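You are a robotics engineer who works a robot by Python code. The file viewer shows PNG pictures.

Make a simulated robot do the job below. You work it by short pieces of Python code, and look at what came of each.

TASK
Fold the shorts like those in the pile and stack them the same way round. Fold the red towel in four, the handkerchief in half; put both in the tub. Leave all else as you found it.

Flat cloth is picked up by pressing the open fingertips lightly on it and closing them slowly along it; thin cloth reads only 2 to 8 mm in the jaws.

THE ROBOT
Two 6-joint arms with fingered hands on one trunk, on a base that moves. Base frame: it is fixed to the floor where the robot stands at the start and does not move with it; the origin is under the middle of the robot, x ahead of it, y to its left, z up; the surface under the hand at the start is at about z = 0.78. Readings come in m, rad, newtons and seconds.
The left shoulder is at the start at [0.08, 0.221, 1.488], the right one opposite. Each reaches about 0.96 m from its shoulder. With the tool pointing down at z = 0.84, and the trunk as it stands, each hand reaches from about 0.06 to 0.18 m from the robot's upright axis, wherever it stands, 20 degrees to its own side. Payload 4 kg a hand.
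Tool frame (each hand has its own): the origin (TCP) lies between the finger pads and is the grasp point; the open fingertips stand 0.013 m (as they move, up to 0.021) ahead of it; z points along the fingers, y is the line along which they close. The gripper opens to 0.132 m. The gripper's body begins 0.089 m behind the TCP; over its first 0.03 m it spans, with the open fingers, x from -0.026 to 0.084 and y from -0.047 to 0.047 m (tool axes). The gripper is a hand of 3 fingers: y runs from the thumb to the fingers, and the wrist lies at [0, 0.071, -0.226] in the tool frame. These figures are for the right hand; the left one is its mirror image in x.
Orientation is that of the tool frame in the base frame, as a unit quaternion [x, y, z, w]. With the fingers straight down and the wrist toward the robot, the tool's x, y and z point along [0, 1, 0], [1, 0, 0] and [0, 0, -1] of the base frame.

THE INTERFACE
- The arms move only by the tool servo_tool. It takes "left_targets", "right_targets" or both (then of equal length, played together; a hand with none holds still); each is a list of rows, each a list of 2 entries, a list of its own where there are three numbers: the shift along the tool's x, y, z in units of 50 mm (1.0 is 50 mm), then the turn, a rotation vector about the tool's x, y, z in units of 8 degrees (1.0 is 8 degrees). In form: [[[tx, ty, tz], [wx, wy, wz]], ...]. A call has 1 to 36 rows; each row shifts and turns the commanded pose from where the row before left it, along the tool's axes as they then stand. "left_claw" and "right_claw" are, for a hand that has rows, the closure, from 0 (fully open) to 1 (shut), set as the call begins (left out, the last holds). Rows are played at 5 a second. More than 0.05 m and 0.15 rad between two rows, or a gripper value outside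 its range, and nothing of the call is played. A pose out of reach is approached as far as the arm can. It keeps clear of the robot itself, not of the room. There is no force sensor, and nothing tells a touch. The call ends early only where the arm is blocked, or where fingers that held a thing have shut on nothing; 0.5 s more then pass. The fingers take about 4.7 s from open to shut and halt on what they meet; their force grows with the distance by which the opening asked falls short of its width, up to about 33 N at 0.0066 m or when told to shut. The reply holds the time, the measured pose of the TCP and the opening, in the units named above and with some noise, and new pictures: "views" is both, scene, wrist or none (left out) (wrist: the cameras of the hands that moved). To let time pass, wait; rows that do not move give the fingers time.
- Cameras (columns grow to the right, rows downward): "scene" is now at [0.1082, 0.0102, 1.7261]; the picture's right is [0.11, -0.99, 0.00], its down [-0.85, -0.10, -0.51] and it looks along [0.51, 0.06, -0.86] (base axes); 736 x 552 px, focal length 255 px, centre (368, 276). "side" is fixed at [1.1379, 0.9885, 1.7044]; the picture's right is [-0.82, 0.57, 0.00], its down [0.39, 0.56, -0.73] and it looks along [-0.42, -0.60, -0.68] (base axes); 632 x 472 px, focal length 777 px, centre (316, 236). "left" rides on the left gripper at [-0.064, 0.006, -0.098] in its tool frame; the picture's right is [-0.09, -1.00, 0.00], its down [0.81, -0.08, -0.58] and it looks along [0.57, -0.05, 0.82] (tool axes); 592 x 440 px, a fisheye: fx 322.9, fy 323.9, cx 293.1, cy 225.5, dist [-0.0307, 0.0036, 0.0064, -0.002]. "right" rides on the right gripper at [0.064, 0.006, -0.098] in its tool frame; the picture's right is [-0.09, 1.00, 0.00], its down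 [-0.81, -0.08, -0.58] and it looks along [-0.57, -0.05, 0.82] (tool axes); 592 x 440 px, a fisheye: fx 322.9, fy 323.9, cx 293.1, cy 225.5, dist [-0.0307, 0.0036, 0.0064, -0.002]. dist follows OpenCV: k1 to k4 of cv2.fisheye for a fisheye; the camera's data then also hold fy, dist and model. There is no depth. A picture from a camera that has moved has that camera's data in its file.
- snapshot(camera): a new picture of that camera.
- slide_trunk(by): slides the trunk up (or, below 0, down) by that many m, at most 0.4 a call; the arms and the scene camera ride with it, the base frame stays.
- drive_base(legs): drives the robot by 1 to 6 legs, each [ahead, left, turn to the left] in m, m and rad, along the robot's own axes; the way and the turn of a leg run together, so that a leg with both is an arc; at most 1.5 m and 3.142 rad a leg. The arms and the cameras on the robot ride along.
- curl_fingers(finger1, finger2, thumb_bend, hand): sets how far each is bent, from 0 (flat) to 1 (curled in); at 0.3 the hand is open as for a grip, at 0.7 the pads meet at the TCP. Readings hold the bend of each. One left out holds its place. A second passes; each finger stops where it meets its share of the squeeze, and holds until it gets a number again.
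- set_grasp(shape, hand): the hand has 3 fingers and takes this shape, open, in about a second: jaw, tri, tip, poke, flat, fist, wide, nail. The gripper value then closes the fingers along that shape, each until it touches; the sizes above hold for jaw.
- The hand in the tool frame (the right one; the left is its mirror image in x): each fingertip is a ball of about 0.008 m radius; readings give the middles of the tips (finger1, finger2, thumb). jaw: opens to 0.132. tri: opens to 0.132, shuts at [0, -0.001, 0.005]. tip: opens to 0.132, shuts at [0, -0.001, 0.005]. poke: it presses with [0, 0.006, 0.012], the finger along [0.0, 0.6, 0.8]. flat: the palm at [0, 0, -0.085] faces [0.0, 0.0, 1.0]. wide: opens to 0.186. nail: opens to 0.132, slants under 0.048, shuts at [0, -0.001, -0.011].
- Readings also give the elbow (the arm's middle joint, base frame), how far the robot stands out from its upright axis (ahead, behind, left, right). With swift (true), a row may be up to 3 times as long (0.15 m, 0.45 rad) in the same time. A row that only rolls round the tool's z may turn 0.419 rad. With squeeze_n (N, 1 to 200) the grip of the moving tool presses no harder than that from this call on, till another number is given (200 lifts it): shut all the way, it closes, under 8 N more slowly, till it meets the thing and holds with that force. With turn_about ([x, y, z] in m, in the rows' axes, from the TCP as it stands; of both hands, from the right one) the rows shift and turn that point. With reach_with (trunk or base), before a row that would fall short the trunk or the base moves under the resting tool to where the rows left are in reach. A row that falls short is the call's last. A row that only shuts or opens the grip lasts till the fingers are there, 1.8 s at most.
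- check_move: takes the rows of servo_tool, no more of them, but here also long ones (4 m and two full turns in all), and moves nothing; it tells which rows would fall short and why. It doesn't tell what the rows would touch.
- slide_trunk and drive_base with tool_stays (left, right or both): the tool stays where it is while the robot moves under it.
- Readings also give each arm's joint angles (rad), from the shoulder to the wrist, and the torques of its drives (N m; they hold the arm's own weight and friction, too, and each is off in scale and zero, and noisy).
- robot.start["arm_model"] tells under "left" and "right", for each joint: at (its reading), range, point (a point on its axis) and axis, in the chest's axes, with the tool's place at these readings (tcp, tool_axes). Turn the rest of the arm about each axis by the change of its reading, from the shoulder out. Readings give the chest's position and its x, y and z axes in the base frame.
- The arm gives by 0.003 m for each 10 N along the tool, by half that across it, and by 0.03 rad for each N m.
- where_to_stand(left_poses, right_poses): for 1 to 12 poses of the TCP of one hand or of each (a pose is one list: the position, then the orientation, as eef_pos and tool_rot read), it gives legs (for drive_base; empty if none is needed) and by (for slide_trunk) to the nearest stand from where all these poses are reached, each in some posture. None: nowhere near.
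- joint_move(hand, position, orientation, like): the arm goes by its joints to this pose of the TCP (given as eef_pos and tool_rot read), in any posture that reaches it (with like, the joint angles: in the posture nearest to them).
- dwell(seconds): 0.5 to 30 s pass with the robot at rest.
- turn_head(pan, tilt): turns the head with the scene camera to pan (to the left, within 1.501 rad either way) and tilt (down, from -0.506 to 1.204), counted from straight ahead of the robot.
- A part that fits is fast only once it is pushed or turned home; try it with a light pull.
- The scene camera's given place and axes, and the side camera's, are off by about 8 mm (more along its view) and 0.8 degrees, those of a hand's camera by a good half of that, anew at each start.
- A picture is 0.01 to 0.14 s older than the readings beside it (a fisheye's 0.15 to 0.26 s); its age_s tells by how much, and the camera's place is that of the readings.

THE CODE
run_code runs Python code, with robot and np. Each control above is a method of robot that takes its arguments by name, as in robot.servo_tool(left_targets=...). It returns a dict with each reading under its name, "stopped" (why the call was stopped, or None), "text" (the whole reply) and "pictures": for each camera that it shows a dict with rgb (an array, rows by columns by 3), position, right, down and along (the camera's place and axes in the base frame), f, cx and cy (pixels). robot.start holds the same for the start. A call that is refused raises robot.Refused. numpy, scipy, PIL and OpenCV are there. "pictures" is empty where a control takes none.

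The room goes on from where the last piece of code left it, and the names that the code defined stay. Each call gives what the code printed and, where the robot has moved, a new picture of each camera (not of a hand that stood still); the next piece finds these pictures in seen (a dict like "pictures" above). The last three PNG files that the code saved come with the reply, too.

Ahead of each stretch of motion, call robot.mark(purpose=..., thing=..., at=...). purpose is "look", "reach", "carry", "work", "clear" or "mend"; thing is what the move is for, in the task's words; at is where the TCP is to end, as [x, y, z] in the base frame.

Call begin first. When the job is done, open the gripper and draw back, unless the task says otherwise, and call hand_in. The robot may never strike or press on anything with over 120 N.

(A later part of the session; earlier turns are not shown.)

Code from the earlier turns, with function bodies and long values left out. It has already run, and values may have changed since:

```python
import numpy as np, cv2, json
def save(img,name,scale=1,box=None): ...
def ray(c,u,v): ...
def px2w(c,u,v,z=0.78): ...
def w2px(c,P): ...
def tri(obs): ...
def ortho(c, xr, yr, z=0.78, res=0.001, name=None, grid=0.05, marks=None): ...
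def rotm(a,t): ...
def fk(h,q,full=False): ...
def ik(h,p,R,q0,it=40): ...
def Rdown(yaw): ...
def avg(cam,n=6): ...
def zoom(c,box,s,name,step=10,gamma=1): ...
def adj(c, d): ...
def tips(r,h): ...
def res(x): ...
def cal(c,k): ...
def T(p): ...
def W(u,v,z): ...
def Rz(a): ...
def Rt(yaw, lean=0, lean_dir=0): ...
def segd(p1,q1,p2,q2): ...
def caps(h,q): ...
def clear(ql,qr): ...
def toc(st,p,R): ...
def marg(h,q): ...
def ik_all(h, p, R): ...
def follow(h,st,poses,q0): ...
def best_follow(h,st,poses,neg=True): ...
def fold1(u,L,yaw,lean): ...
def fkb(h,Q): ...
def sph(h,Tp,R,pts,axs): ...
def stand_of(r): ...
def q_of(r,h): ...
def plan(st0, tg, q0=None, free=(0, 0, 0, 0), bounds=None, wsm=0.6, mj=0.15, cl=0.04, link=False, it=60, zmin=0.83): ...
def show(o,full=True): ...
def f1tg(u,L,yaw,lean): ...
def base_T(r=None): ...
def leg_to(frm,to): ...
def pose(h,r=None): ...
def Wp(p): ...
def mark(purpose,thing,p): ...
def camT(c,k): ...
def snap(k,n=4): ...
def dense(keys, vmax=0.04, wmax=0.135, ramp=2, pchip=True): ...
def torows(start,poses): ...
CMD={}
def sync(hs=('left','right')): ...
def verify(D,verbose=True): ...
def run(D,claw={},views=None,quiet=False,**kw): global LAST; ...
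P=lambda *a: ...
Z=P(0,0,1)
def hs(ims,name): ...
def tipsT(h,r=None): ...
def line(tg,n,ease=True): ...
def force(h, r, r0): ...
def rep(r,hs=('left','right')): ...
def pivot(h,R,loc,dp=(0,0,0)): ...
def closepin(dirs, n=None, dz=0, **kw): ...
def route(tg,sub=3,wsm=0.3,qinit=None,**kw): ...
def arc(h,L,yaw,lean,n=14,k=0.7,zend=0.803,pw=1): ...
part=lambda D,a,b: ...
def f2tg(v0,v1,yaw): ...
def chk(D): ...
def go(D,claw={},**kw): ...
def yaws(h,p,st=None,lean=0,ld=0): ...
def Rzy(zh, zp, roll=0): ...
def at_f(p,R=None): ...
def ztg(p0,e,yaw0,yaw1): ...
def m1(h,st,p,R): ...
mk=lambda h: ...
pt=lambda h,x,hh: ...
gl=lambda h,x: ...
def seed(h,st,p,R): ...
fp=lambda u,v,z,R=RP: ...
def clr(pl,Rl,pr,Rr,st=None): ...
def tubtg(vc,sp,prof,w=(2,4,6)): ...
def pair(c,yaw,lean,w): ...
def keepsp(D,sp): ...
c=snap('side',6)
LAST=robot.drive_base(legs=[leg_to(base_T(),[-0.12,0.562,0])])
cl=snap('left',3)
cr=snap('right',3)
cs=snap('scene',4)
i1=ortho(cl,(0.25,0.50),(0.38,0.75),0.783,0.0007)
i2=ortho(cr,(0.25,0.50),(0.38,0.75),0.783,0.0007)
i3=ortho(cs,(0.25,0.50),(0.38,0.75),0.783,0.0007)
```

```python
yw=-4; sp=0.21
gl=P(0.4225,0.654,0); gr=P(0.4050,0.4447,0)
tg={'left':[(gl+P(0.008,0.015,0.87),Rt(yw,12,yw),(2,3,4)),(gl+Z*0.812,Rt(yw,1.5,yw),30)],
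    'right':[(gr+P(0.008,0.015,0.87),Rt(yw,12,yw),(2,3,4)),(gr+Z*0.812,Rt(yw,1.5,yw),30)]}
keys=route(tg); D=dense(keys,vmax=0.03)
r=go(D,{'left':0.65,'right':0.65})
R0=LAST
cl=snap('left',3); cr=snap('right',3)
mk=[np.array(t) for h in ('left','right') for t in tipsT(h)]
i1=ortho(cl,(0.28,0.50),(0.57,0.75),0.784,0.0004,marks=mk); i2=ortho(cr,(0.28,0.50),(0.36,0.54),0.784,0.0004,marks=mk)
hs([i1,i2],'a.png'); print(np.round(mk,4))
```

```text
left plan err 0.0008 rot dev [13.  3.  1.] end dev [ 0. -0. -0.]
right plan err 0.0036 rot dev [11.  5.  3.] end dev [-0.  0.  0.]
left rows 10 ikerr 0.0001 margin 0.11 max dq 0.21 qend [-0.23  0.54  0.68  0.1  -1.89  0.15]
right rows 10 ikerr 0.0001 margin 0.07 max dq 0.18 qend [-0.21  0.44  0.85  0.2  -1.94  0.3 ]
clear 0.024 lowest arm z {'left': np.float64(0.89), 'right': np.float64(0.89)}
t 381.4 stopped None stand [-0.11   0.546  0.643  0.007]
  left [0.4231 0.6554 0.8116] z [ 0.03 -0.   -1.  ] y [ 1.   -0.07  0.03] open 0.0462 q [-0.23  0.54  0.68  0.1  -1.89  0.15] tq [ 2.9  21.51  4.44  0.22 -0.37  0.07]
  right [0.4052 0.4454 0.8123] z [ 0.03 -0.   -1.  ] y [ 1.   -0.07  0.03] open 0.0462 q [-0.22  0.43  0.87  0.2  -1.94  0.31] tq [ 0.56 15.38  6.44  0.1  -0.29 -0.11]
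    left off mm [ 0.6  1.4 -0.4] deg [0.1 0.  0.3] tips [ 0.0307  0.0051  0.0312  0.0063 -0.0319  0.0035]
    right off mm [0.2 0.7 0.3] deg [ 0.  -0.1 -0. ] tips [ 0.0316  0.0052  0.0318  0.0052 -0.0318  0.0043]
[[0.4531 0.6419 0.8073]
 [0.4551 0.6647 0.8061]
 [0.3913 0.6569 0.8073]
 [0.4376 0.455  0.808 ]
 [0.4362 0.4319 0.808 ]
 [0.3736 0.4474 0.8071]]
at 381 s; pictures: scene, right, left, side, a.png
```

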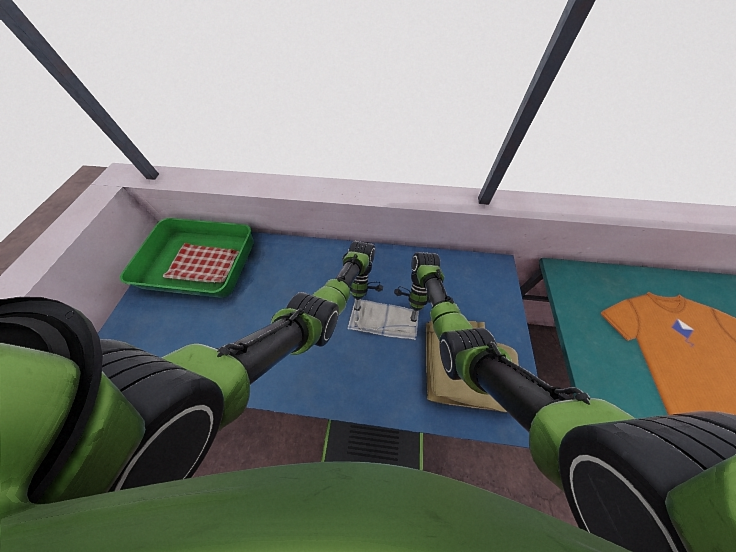

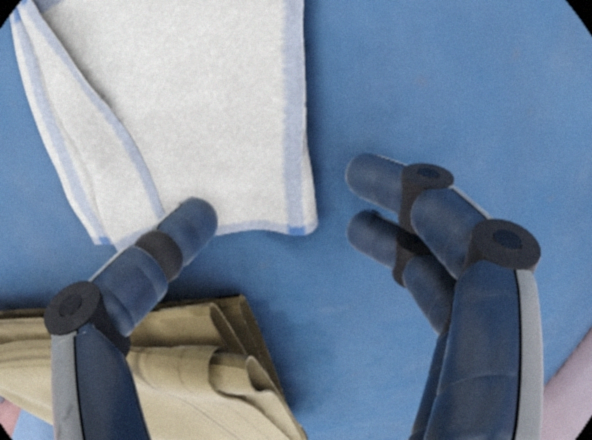

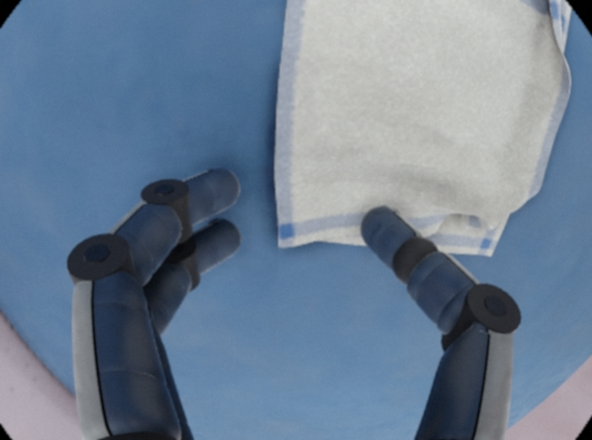

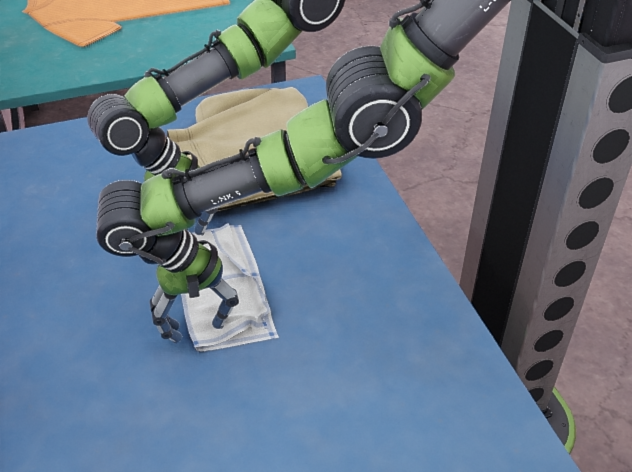

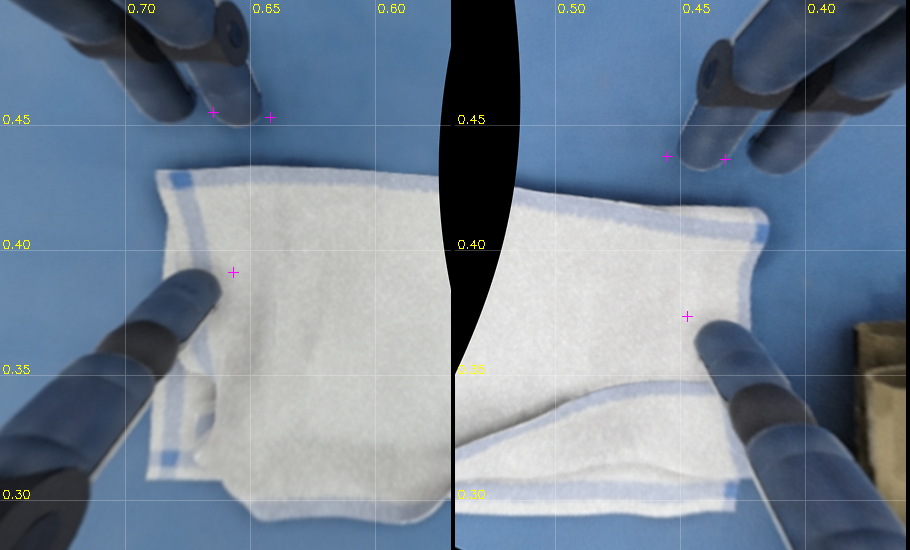

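```python
D=line({h:(np.r_[CMD[h][0][:2],0.7935],None) for h in ('left','right')},4)
r=go(D,{})
for h in ('left','right'): print(h,force(h,LAST,R0).round(1),np.round(tipsT(h),4))
```

```text
left rows 4 ikerr 0.0001 margin 0.19 max dq 0.06 qend [-0.23  0.61  0.51  0.1  -1.78  0.14]
right rows 4 ikerr 0.0002 margin 0.12 max dq 0.06 qend [-0.21  0.48  0.73  0.19 -1.86  0.29]
clear 0.025 lowest arm z {'left': np.float64(0.872), 'right': np.float64(0.872)}
t 382.5 stopped None stand [-0.111  0.545  0.643  0.007]
  left [0.4232 0.6552 0.7949] z [ 0.02  0.   -1.  ] y [ 1.   -0.07  0.02] open 0.0465 q [-0.23  0.62  0.48  0.1  -1.77  0.14] tq [ 3.47 20.25  3.06  0.1   0.19  0.15]
  right [0.4054 0.4453 0.7958] z [ 0.02 -0.   -1.  ] y [ 1.   -0.07  0.02] open 0.0465 q [-0.22  0.48  0.74  0.19 -1.86  0.29] tq [ 1.01 13.56  5.19 -0.09  0.33 -0.15]
    left off mm [0.7 1.2 1.4] deg [0.1 0.3 0.3] tips [ 0.0307  0.0051  0.0312  0.0063 -0.0319  0.0035]
    right off mm [0.4 0.6 2.3] deg [ 0.   0.1 -0. ] tips [ 0.0316  0.0052  0.0318  0.0052 -0.0318  0.0043]
left [-0.9 -0.3  5.7] [[0.4532 0.6417 0.7904]
 [0.4552 0.6645 0.7893]
 [0.3914 0.6567 0.7907]]
right [-1.1  0.1  6.2] [[0.4379 0.4549 0.7914]
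 [0.4365 0.4318 0.7914]
 [0.3738 0.4472 0.7907]]
at 382 s; pictures: scene, right, left, side
```

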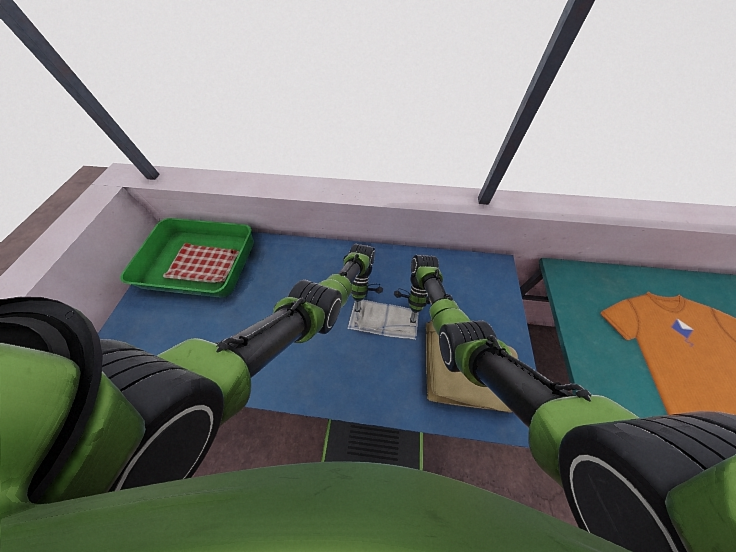

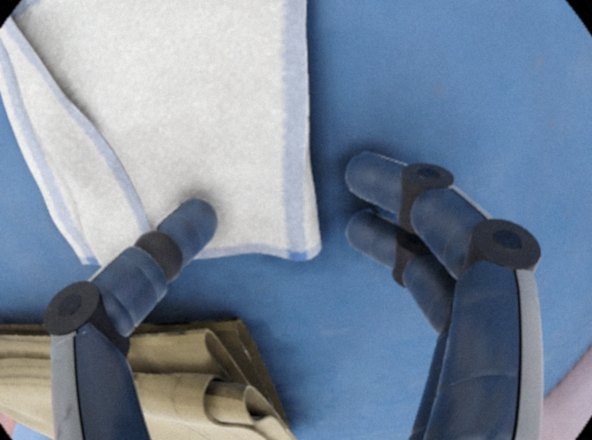

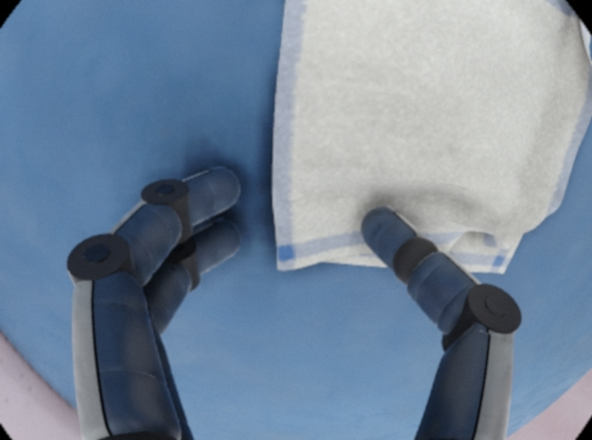

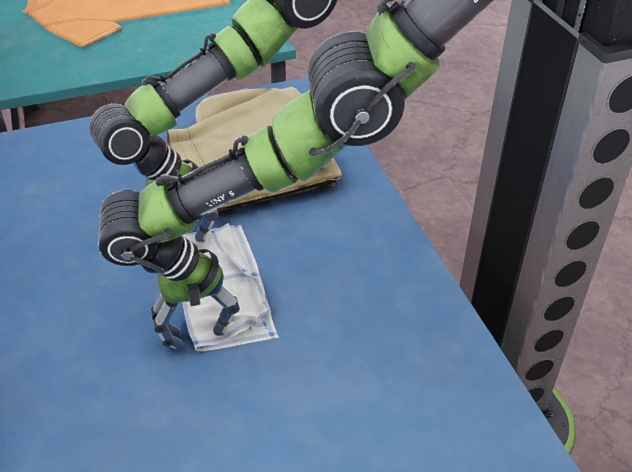

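```python
r=closepin({'left':-1,'right':-1},n=9,squeeze_n=12)
for h in ('left','right'): print(h,force(h,LAST,R0).round(1))
```

```text
t 385.1 stopped None stand [-0.111  0.546  0.643  0.007]
  left [0.4046 0.6566 0.7952] z [ 0.03  0.   -1.  ] y [ 1.   -0.07  0.03] open 0.0 q [-0.24  0.49  0.71  0.1  -1.86  0.16] tq [ 2.28 14.7   2.08  0.35 -0.28  0.13]
  right [0.3859 0.4477 0.7955] z [ 0.03 -0.   -1.  ] y [ 1.   -0.07  0.03] open 0.0 q [-0.23  0.39  0.87  0.2  -1.9   0.31] tq [ 0.94 12.03  5.78 -0.24  0.28 -0.07]
    left off mm [2.3 1.2 2.2] deg [ 0.1 -0.1  0.3] tips [ 0.0033  0.0049  0.0031  0.006  -0.0106  0.0047]
    right off mm [1.1 1.5 2.5] deg [ 0.1  0.  -0. ] tips [ 0.0029  0.0051  0.0043  0.0048 -0.0089  0.0043]
left [2.2 0.3 8.9]
right [-1.1  0.7  6.1]
at 385 s; pictures: scene, right, left, side
```

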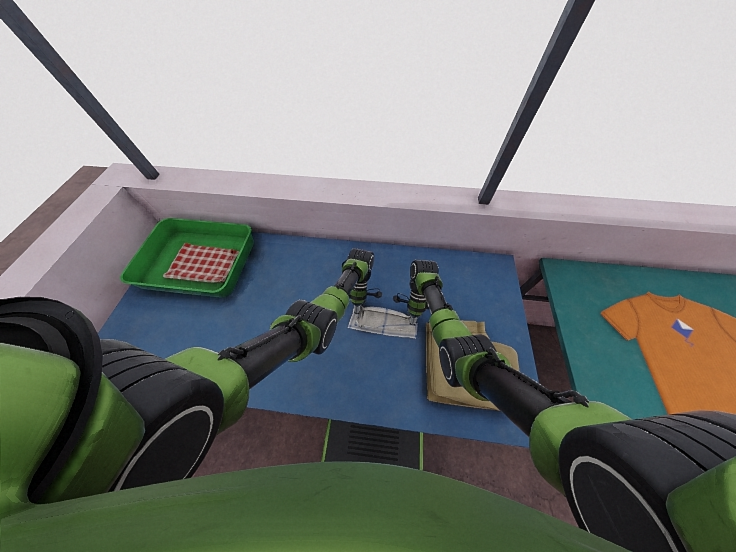

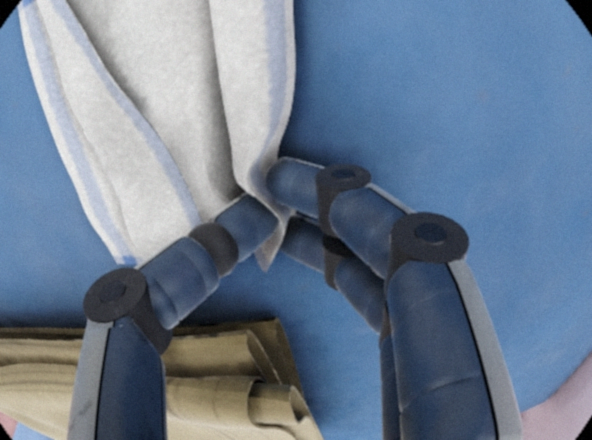

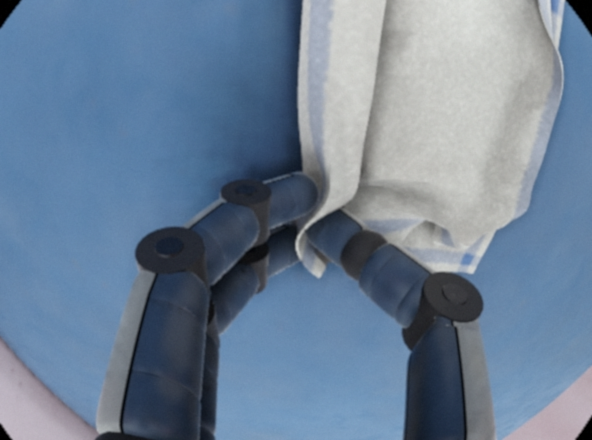

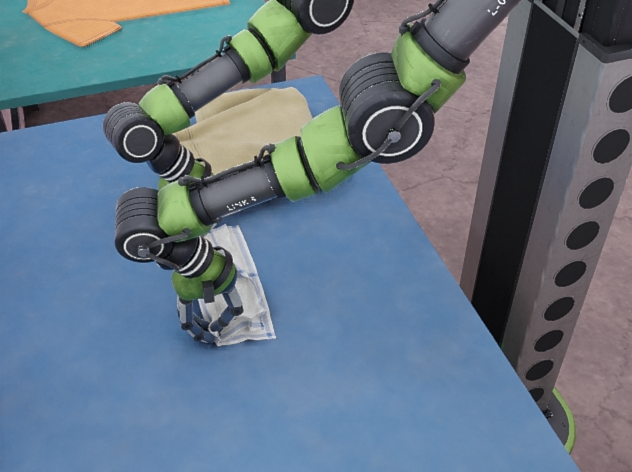

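```python
mark('carry','handkerchief',P(0.47,1.392,0.815))
sp=np.linalg.norm(CMD['left'][0]-CMD['right'][0]); c0=(CMD['left'][0]+CMD['right'][0])/2; print(sp,c0)
L=[pair(c0+P(0,0,0.04),-4,6,(3,4,6)),pair(c0+P(0.012,0.015,0.12),-2,25,(2,4,6)),pair(P(0.45,0.60,1.0),0,45,(2,4,6))]
keys=route({'left':[a for a,b in L],'right':[b for a,b in L]})
D=keepsp(dense(keys,vmax=np.r_[[0.009]*3,[0.018]*3,[0.025]*3]),sp)
verify(D); print(chk(D)); print([round(p[2],3) for p,R in D['left']])
DL=D
r=go(part(DL,0,5),{})
```

```text
0.21003033114290903 [0.3936 0.5508 0.793 ]
left plan err 0.0006 rot dev [12.  4.  1.] end dev [ 0. -3. -0.]
right plan err 0.0016 rot dev [11.  5.  2.] end dev [0. 3. 0.]
left rows 16 ikerr 0.0001 margin 0.14 max dq 0.18 qend [-0.14  0.03  1.92  0.03 -1.86  0.11]
right rows 16 ikerr 0.0002 margin 0.14 max dq 0.15 qend [-0.39  0.09  1.84  0.   -1.84  0.37]
clear 0.026 lowest arm z {'left': np.float64(0.873), 'right': np.float64(0.872)}
True
[np.float64(0.795), np.float64(0.801), np.float64(0.81), np.float64(0.819), np.float64(0.826), np.float64(0.837), np.float64(0.854), np.float64(0.871), np.float64(0.887), np.float64(0.903), np.float64(0.921), np.float64(0.941), np.float64(0.961), np.float64(0.98), np.float64(0.995), np.float64(1.0)]
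left rows 5 ikerr 0.0001 margin 0.13 max dq 0.18 qend [-0.23  0.21  1.26  0.12 -1.87  0.15]
right rows 5 ikerr 0.0002 margin 0.12 max dq 0.15 qend [-0.23  0.16  1.32  0.2  -1.87  0.33]
clear 0.026 lowest arm z {'left': np.float64(0.873), 'right': np.float64(0.872)}
t 387.1 stopped None stand [-0.111  0.546  0.643  0.007]
  left [0.4018 0.6565 0.8261] z [ 0.28 -0.07 -0.96] y [ 0.96 -0.05  0.28] open 0.0 q [-0.23  0.21  1.26  0.11 -1.87  0.15] tq [ 2.61 16.49  4.94  0.32 -0.13  0.07]
  right [0.3864 0.4467 0.8269] z [ 0.28  0.05 -0.96] y [ 0.96 -0.09  0.27] open 0.0 q [-0.23  0.16  1.33  0.2  -1.86  0.32] tq [ 0.36 10.44  7.32  0.05 -0.08 -0.17]
    left off mm [ 0.7  1.  -0.4] deg [ 0.2  0.  -0.1] tips [ 0.0022  0.0046  0.0025  0.005  -0.009   0.0048]
    right off mm [0.4 0.7 0.4] deg [ 0.1 -0.1  0.2] tips [ 0.0029  0.0051  0.0043  0.0048 -0.0095  0.0028]
at 387 s; pictures: scene, right, left, side
```

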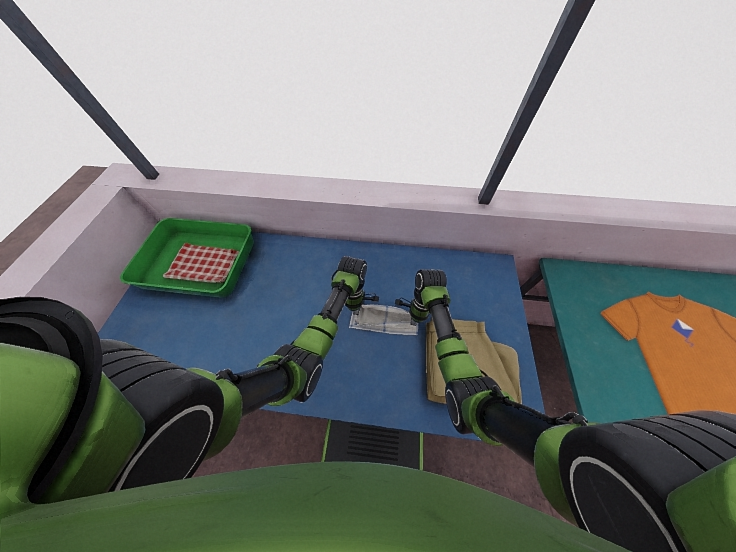

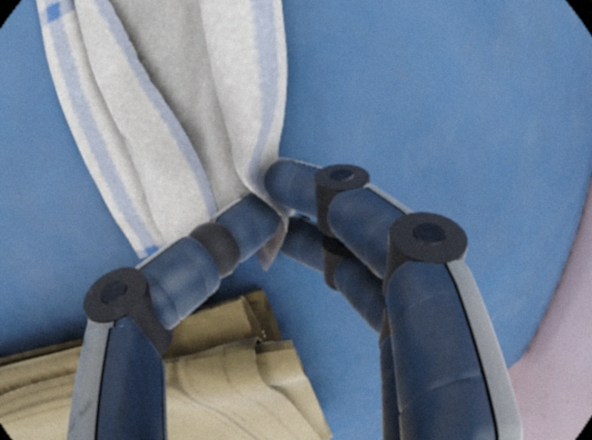

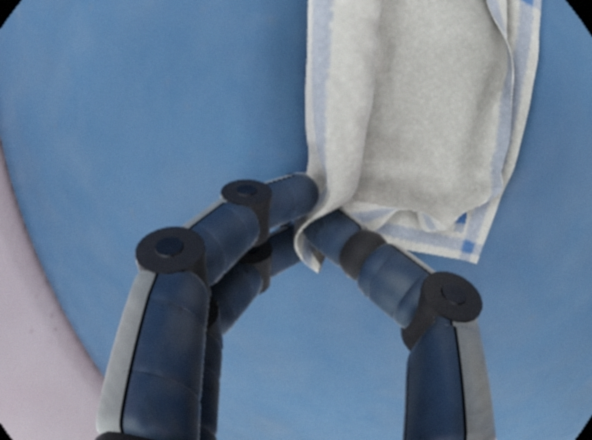

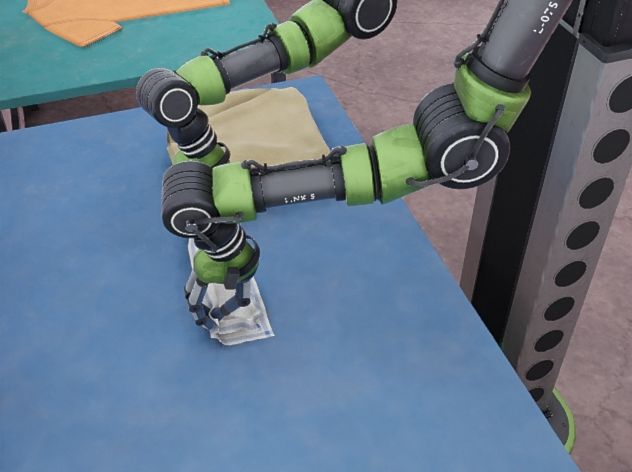

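```python
r=go(part(DL,5,99),{})
cl=snap('left',3); cr=snap('right',3); cs=snap('scene',4)
zoom(cs,(320,240,440,330),8,'a.png')
```

```text
left rows 11 ikerr 0.0000 margin 0.14 max dq 0.10 qend [-0.14  0.02  1.92  0.03 -1.86  0.11]
right rows 11 ikerr 0.0000 margin 0.14 max dq 0.08 qend [-0.39  0.09  1.85  0.   -1.85  0.37]
clear 0.035 lowest arm z {'left': np.float64(0.908), 'right': np.float64(0.908)}
t 389.8 stopped None stand [-0.111  0.546  0.643  0.007]
  left [0.4502 0.7065 0.9994] z [ 0.71 -0.05 -0.71] y [ 0.71 -0.    0.71] open 0.0 q [-0.14  0.02  1.92  0.03 -1.85  0.1 ] tq [ 2.25 11.58  6.51  0.12  0.2   0.08]
  right [0.4503 0.4965 1.0004] z [ 0.71  0.05 -0.71] y [ 0.71 -0.    0.71] open 0.0 q [-0.4   0.09  1.85 -0.   -1.84  0.38] tq [ 0.35  9.3   8.51 -0.14  0.4  -0.13]
    left off mm [ 0.2  1.5 -0.6] deg [ 0.1  0.1 -0.1] tips [ 0.0022  0.0046  0.0025  0.005  -0.009   0.0048]
    right off mm [0.3 1.5 0.4] deg [-0.1 -0.2 -0.2] tips [ 0.0029  0.0051  0.0043  0.0048 -0.0095  0.0028]
at 390 s; pictures: scene, right, left, side, a.png
```

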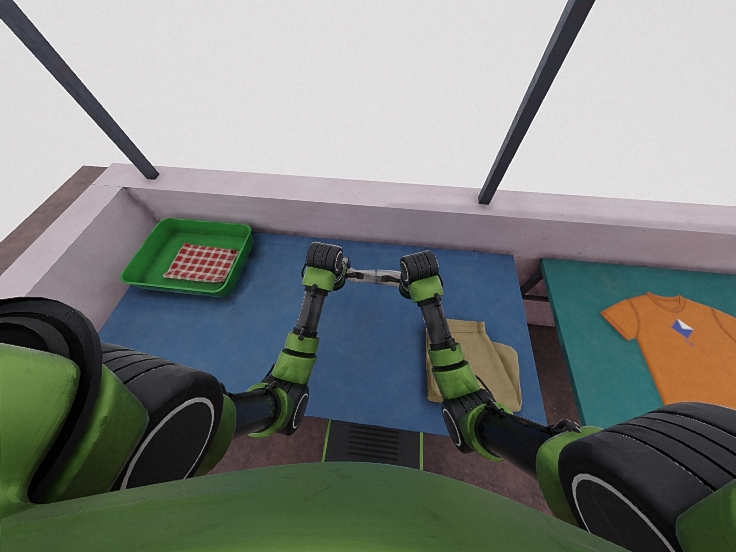

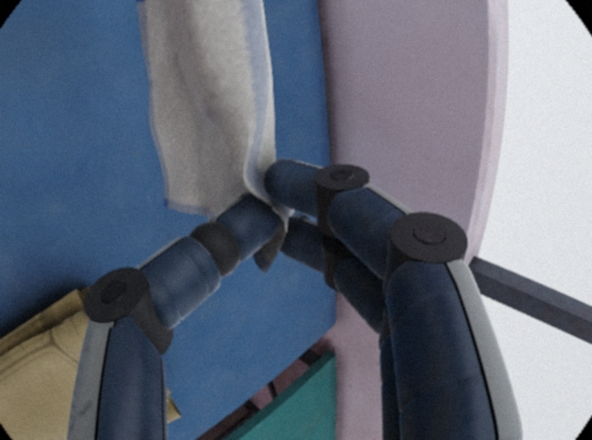

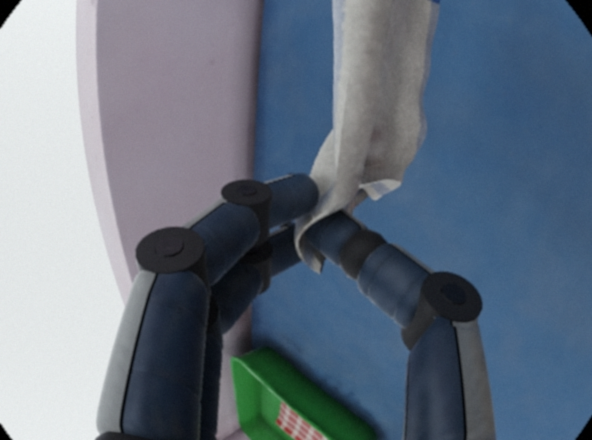

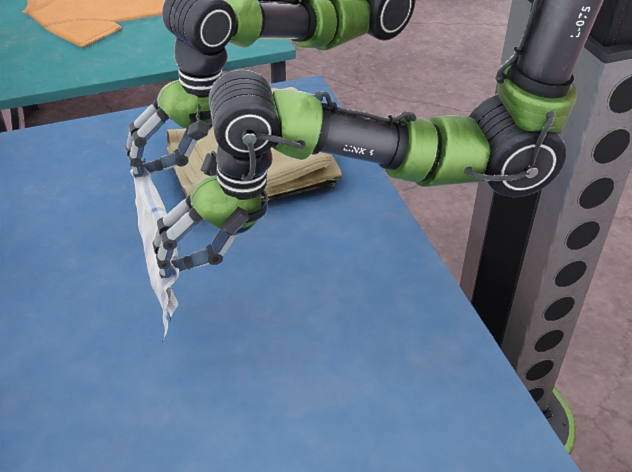

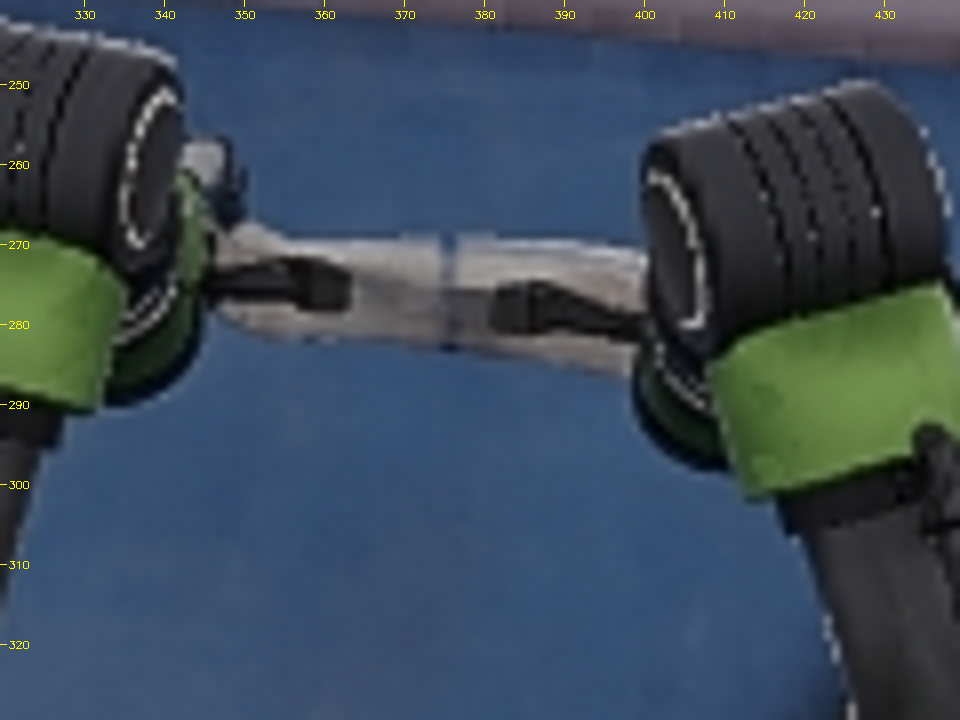

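```python
c=snap('side',6); cl=snap('left',6); cr=snap('right',6)
zoom(c,(120,160,220,350),6,'a.png',gamma=1.2)
zoom(cl,(280,60,450,290),4,'b.png',gamma=0.7)
zoom(cr,(120,60,320,290),4,'c.png',gamma=0.7)
print(tri([(c,164,341),(cl,325,135)]), tri([(c,179,305),(cl,401,183)]))
```

```text
(array([0.4959, 0.7166, 0.8925]), [np.float64(0.02665637756436148), np.float64(0.026656377564361327)]) (array([0.4464, 0.7081, 0.9203]), [np.float64(0.00028253654536028927), np.float64(0.00028253654536020486)])
at 390 s; pictures: a.png, b.png, c.png
```

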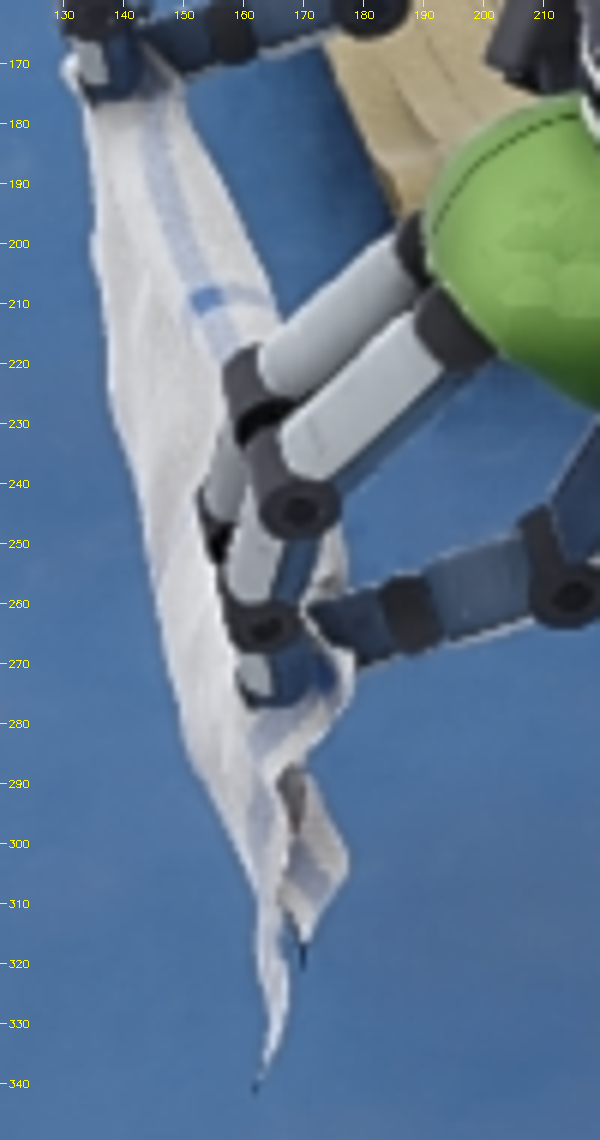

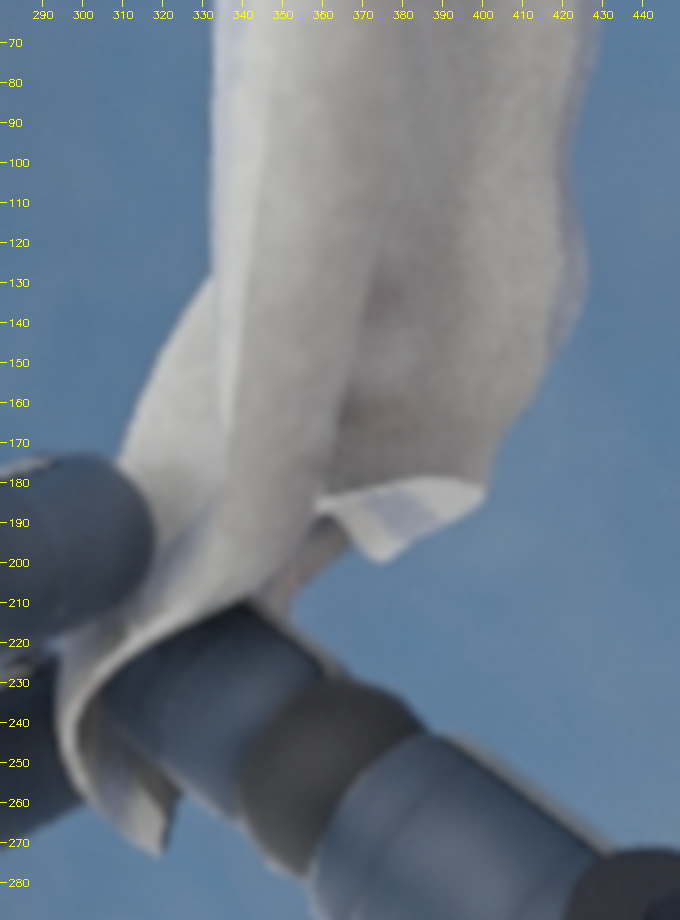

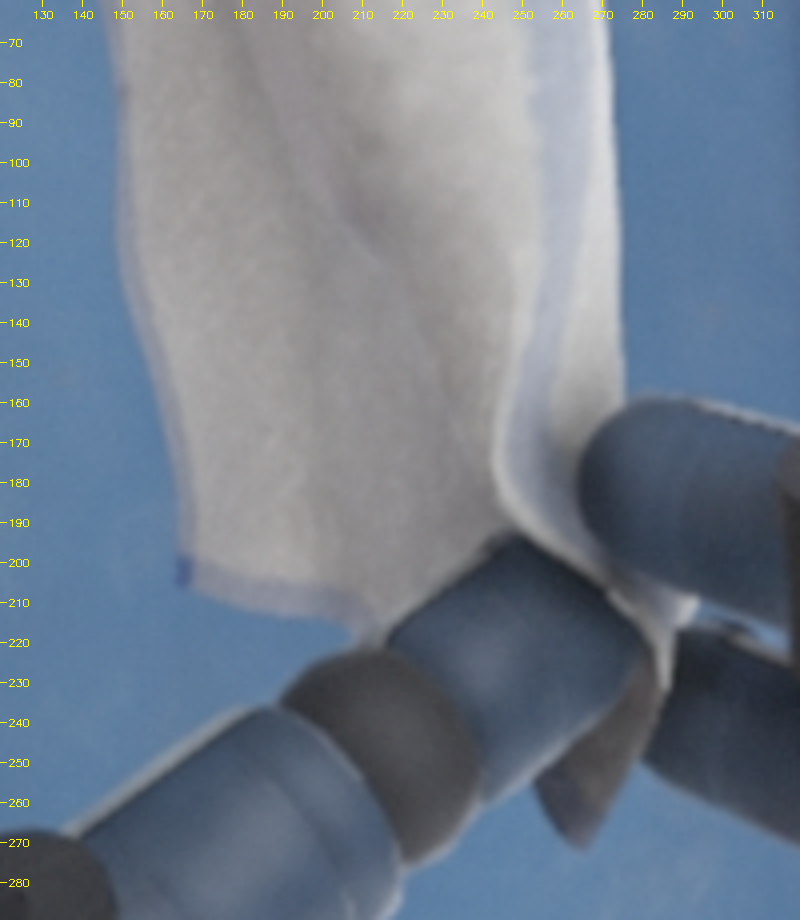

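```python
def hit(c,px,py,ax,val):
    d=ray(c,px,py)[0]; o=np.array(c['position']); return (o+d*(val-o[ax])/d[ax]).round(3)
print([hit(c,162,341,1,v) for v in (0.72,0.73,0.74)])
print([hit(c,170,320,1,v) for v in (0.70,0.71,0.72)])
print([hit(cr,165,205,1,v) for v in (0.465,0.475,0.485)])
print(tri([(cs,375.6,283),(cr,140,5)]), tri([(cs,375.6,283),(cl,436,3)]))
```

```text
[array([0.478, 0.72 , 0.871]), array([0.478, 0.73 , 0.883]), array([0.478, 0.74 , 0.894])]
[array([0.461, 0.7  , 0.886]), array([0.462, 0.71 , 0.897]), array([0.462, 0.72 , 0.909])]
[array([0.448, 0.465, 0.884]), array([0.441, 0.475, 0.906]), array([0.434, 0.485, 0.928])]
(array([0.4623, 0.598 , 0.8798]), [np.float64(0.002309802313661641), np.float64(0.002309802313661635)]) (array([0.4608, 0.5999, 0.8841]), [np.float64(0.0011082731044322171), np.float64(0.0011082731044322626)])
at 390 s; pictures: none, as the robot has not moved
```

```python
LAST=robot.drive_base(legs=[leg_to(base_T(),[-0.125,1.28,0])]); rep(LAST); sync()
cl=snap('left',3); cr=snap('right',3); cs=snap('scene',4)
i3=ortho(cs,(0.33,0.74),(1.15,1.66),0.79,0.0007,'a.png')
```

```text
t 394.3 stopped None stand [-0.126  1.271  0.005  0.007]
  left [0.4375 1.4256 0.9996] z [ 0.7  -0.06 -0.71] y [ 0.71 -0.01  0.71] open 0.0 q [-0.14  0.02  1.92  0.03 -1.85  0.1 ] tq [ 2.88 11.45  5.78  0.08  0.27  0.12]
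  right [0.4351 1.2154 1.    ] z [ 0.71  0.04 -0.7 ] y [ 0.71 -0.01  0.71] open 0.0 q [-0.4   0.09  1.85 -0.   -1.84  0.38] tq [ 0.61 10.29  7.92 -0.11  0.38 -0.06]
at 394 s; pictures: scene, right, left, side, a.png
```

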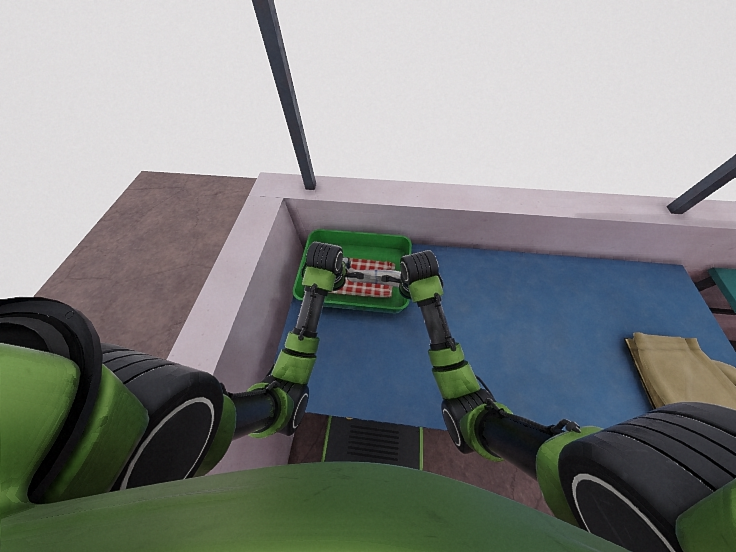

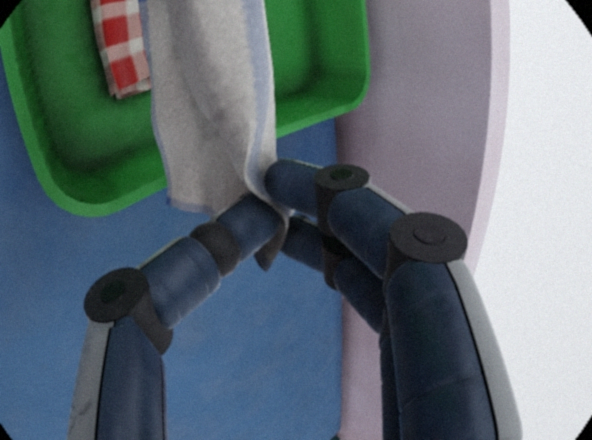

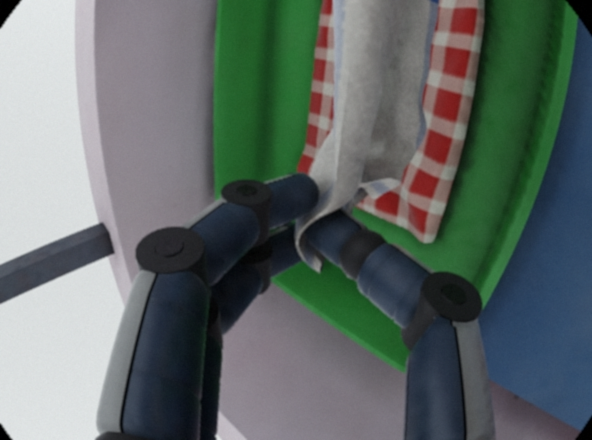

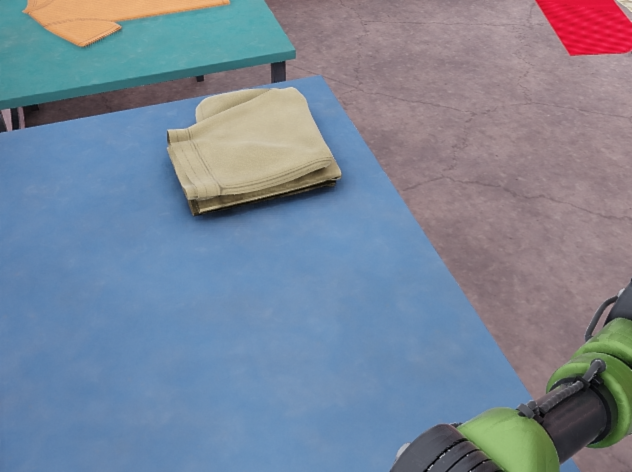

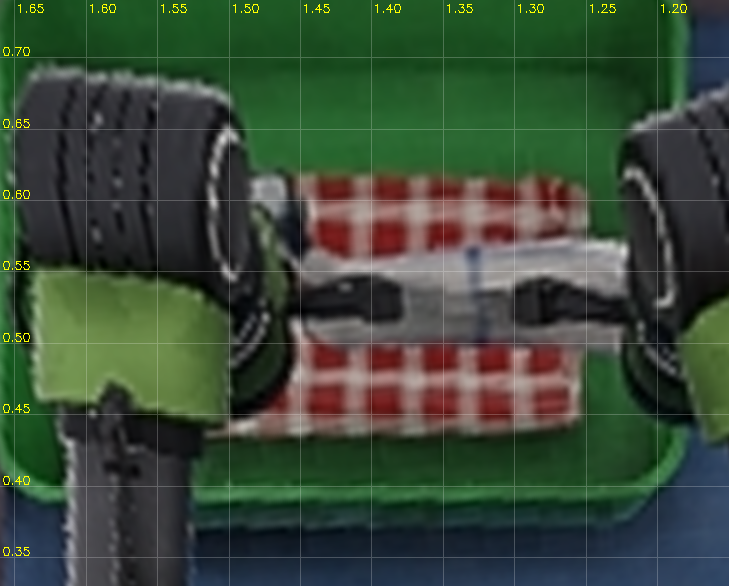

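```python
prof=[(0.55,0.98,46),(0.617,0.932,38),(0.58,0.903,32),(0.558,0.888,28)]
keys=route(tubtg(1.391,sp,prof))
D=keepsp(dense(keys,vmax=np.r_[[0.022]*3,[0.014]*3,[0.011]*6]),sp)
r=go(D,{})
cl=snap('left',2); cr=snap('right',2); cs=snap('scene',3)
zoom(cs,(280,200,450,330),6,'a.png')
```

```text
left plan err 0.0002 rot dev [0. 4. 0.] end dev [ 0. -3. -0.]
right plan err 0.0002 rot dev [1. 4. 0.] end dev [-0.  3. -0.]
left rows 21 ikerr 0.0001 margin 0.26 max dq 0.12 qend [ 0.03  0.54  0.93  0.03 -1.69 -0.06]
right rows 21 ikerr 0.0002 margin 0.32 max dq 0.16 qend [-0.38  0.75  0.55  0.11 -1.49  0.33]
clear 0.035 lowest arm z {'left': np.float64(0.951), 'right': np.float64(0.952)}
t 399.6 stopped None stand [-0.123  1.273  0.005  0.007]
  left [0.558  1.4965 0.8877] z [ 0.47 -0.05 -0.88] y [0.88 0.01 0.47] open 0.0 q [ 0.03  0.53  0.95  0.04 -1.69 -0.05] tq [ 2.48 23.58  5.85  0.31 -0.11  0.09]
  right [0.5578 1.2859 0.8884] z [ 0.47  0.05 -0.88] y [ 0.88 -0.    0.47] open 0.0 q [-0.38  0.73  0.6   0.11 -1.51  0.34] tq [ 0.92 19.11  7.53 -0.06 -0.08 -0.12]
    left off mm [ 0.   0.5 -0.3] deg [-0.1  0.   0.3] tips [ 0.0022  0.0046  0.0025  0.005  -0.009   0.0048]
    right off mm [-0.2 -0.1  0.4] deg [-0.2  0.1 -0.2] tips [ 0.0029  0.0051  0.0043  0.0048 -0.0095  0.0028]
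at 400 s; pictures: scene, right, left, side, a.png
```

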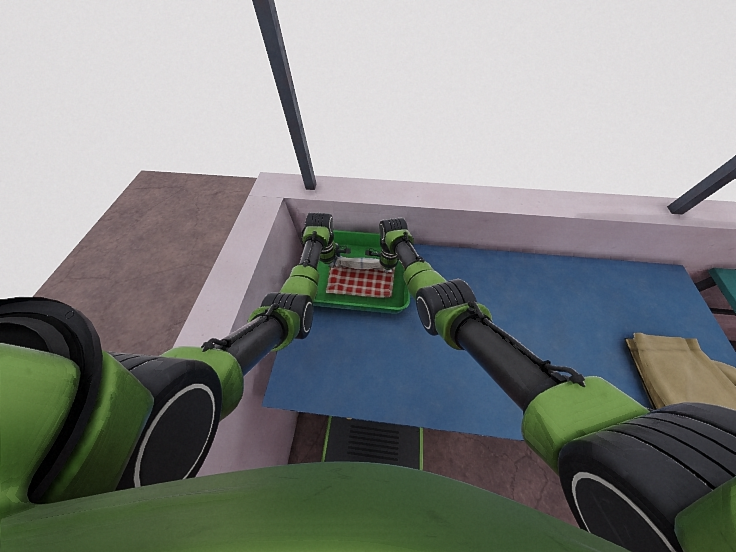

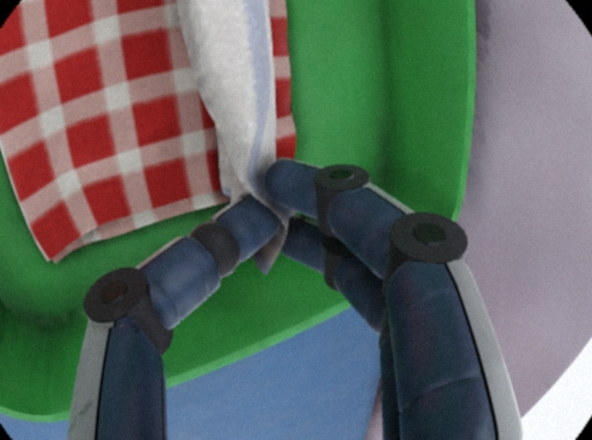

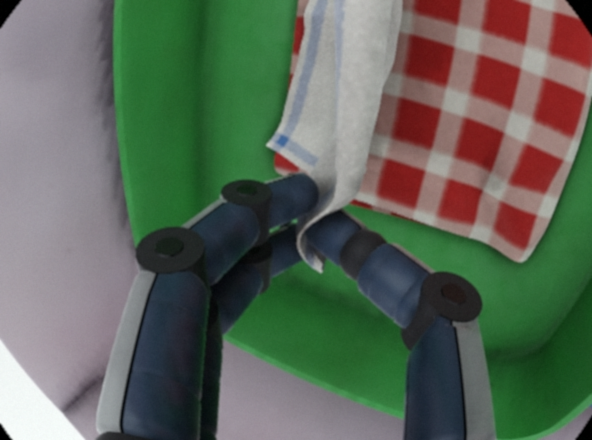

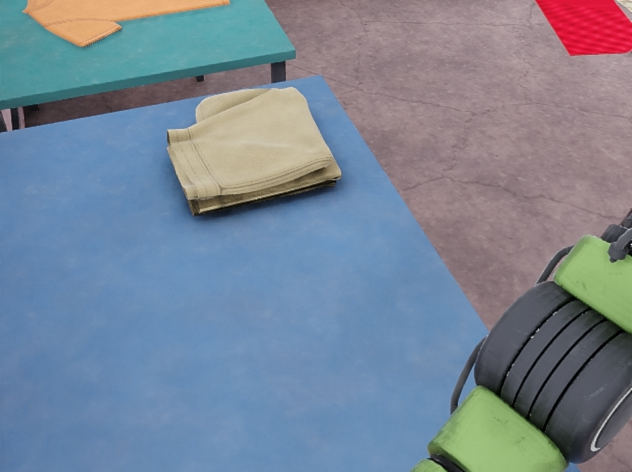

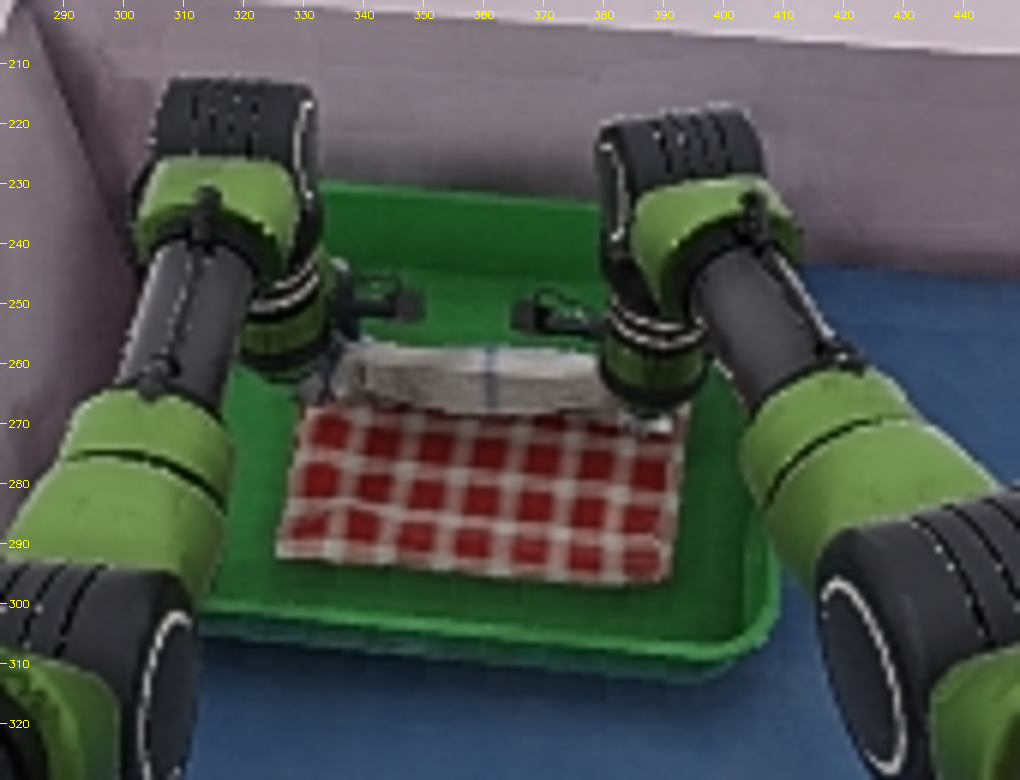

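```python
prof=[(0.515,0.858,22),(0.470,0.823,15)]
keys=route(tubtg(1.391,sp,prof))
D=keepsp(dense(keys,vmax=0.013),sp)
r=go(D,{})
cl=snap('left',2); cr=snap('right',2); cs=snap('scene',3)
zoom(cs,(280,200,450,330),6,'a.png')
```

```text
left plan err 0.0002 rot dev [0. 4. 0.] end dev [ 0. -3. -0.]
right plan err 0.0002 rot dev [1. 4. 0.] end dev [-1.  3. -0.]
left rows 11 ikerr 0.0001 margin 0.22 max dq 0.02 qend [ 0.03  0.47  0.87  0.03 -1.78 -0.05]
right rows 11 ikerr 0.0002 margin 0.29 max dq 0.02 qend [-0.4   0.69  0.48  0.2  -1.55  0.34]
clear 0.036 lowest arm z {'left': np.float64(0.899), 'right': np.float64(0.898)}
t 402.5 stopped None stand [-0.124  1.273  0.005  0.007]
  left [0.4705 1.4964 0.8228] z [ 0.26 -0.05 -0.96] y [ 0.97 -0.    0.26] open 0.0 q [ 0.03  0.46  0.88  0.03 -1.77 -0.06] tq [ 2.36 21.58  5.04  0.22 -0.24  0.05]
  right [0.4703 1.2857 0.8232] z [ 0.27  0.05 -0.96] y [0.96 0.   0.27] open 0.0 q [-0.4   0.7   0.47  0.2  -1.55  0.34] tq [ 0.6  18.26  6.61  0.06 -0.25 -0.07]
    left off mm [ 0.5  0.4 -0.2] deg [-0.2 -0.2 -0.2] tips [ 0.0022  0.0046  0.0025  0.005  -0.009   0.0048]
    right off mm [ 0.3 -0.3  0.2] deg [-0.1  0.   0.2] tips [ 0.0029  0.0051  0.0043  0.0048 -0.0095  0.0028]
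at 402 s; pictures: scene, right, left, side, a.png
```

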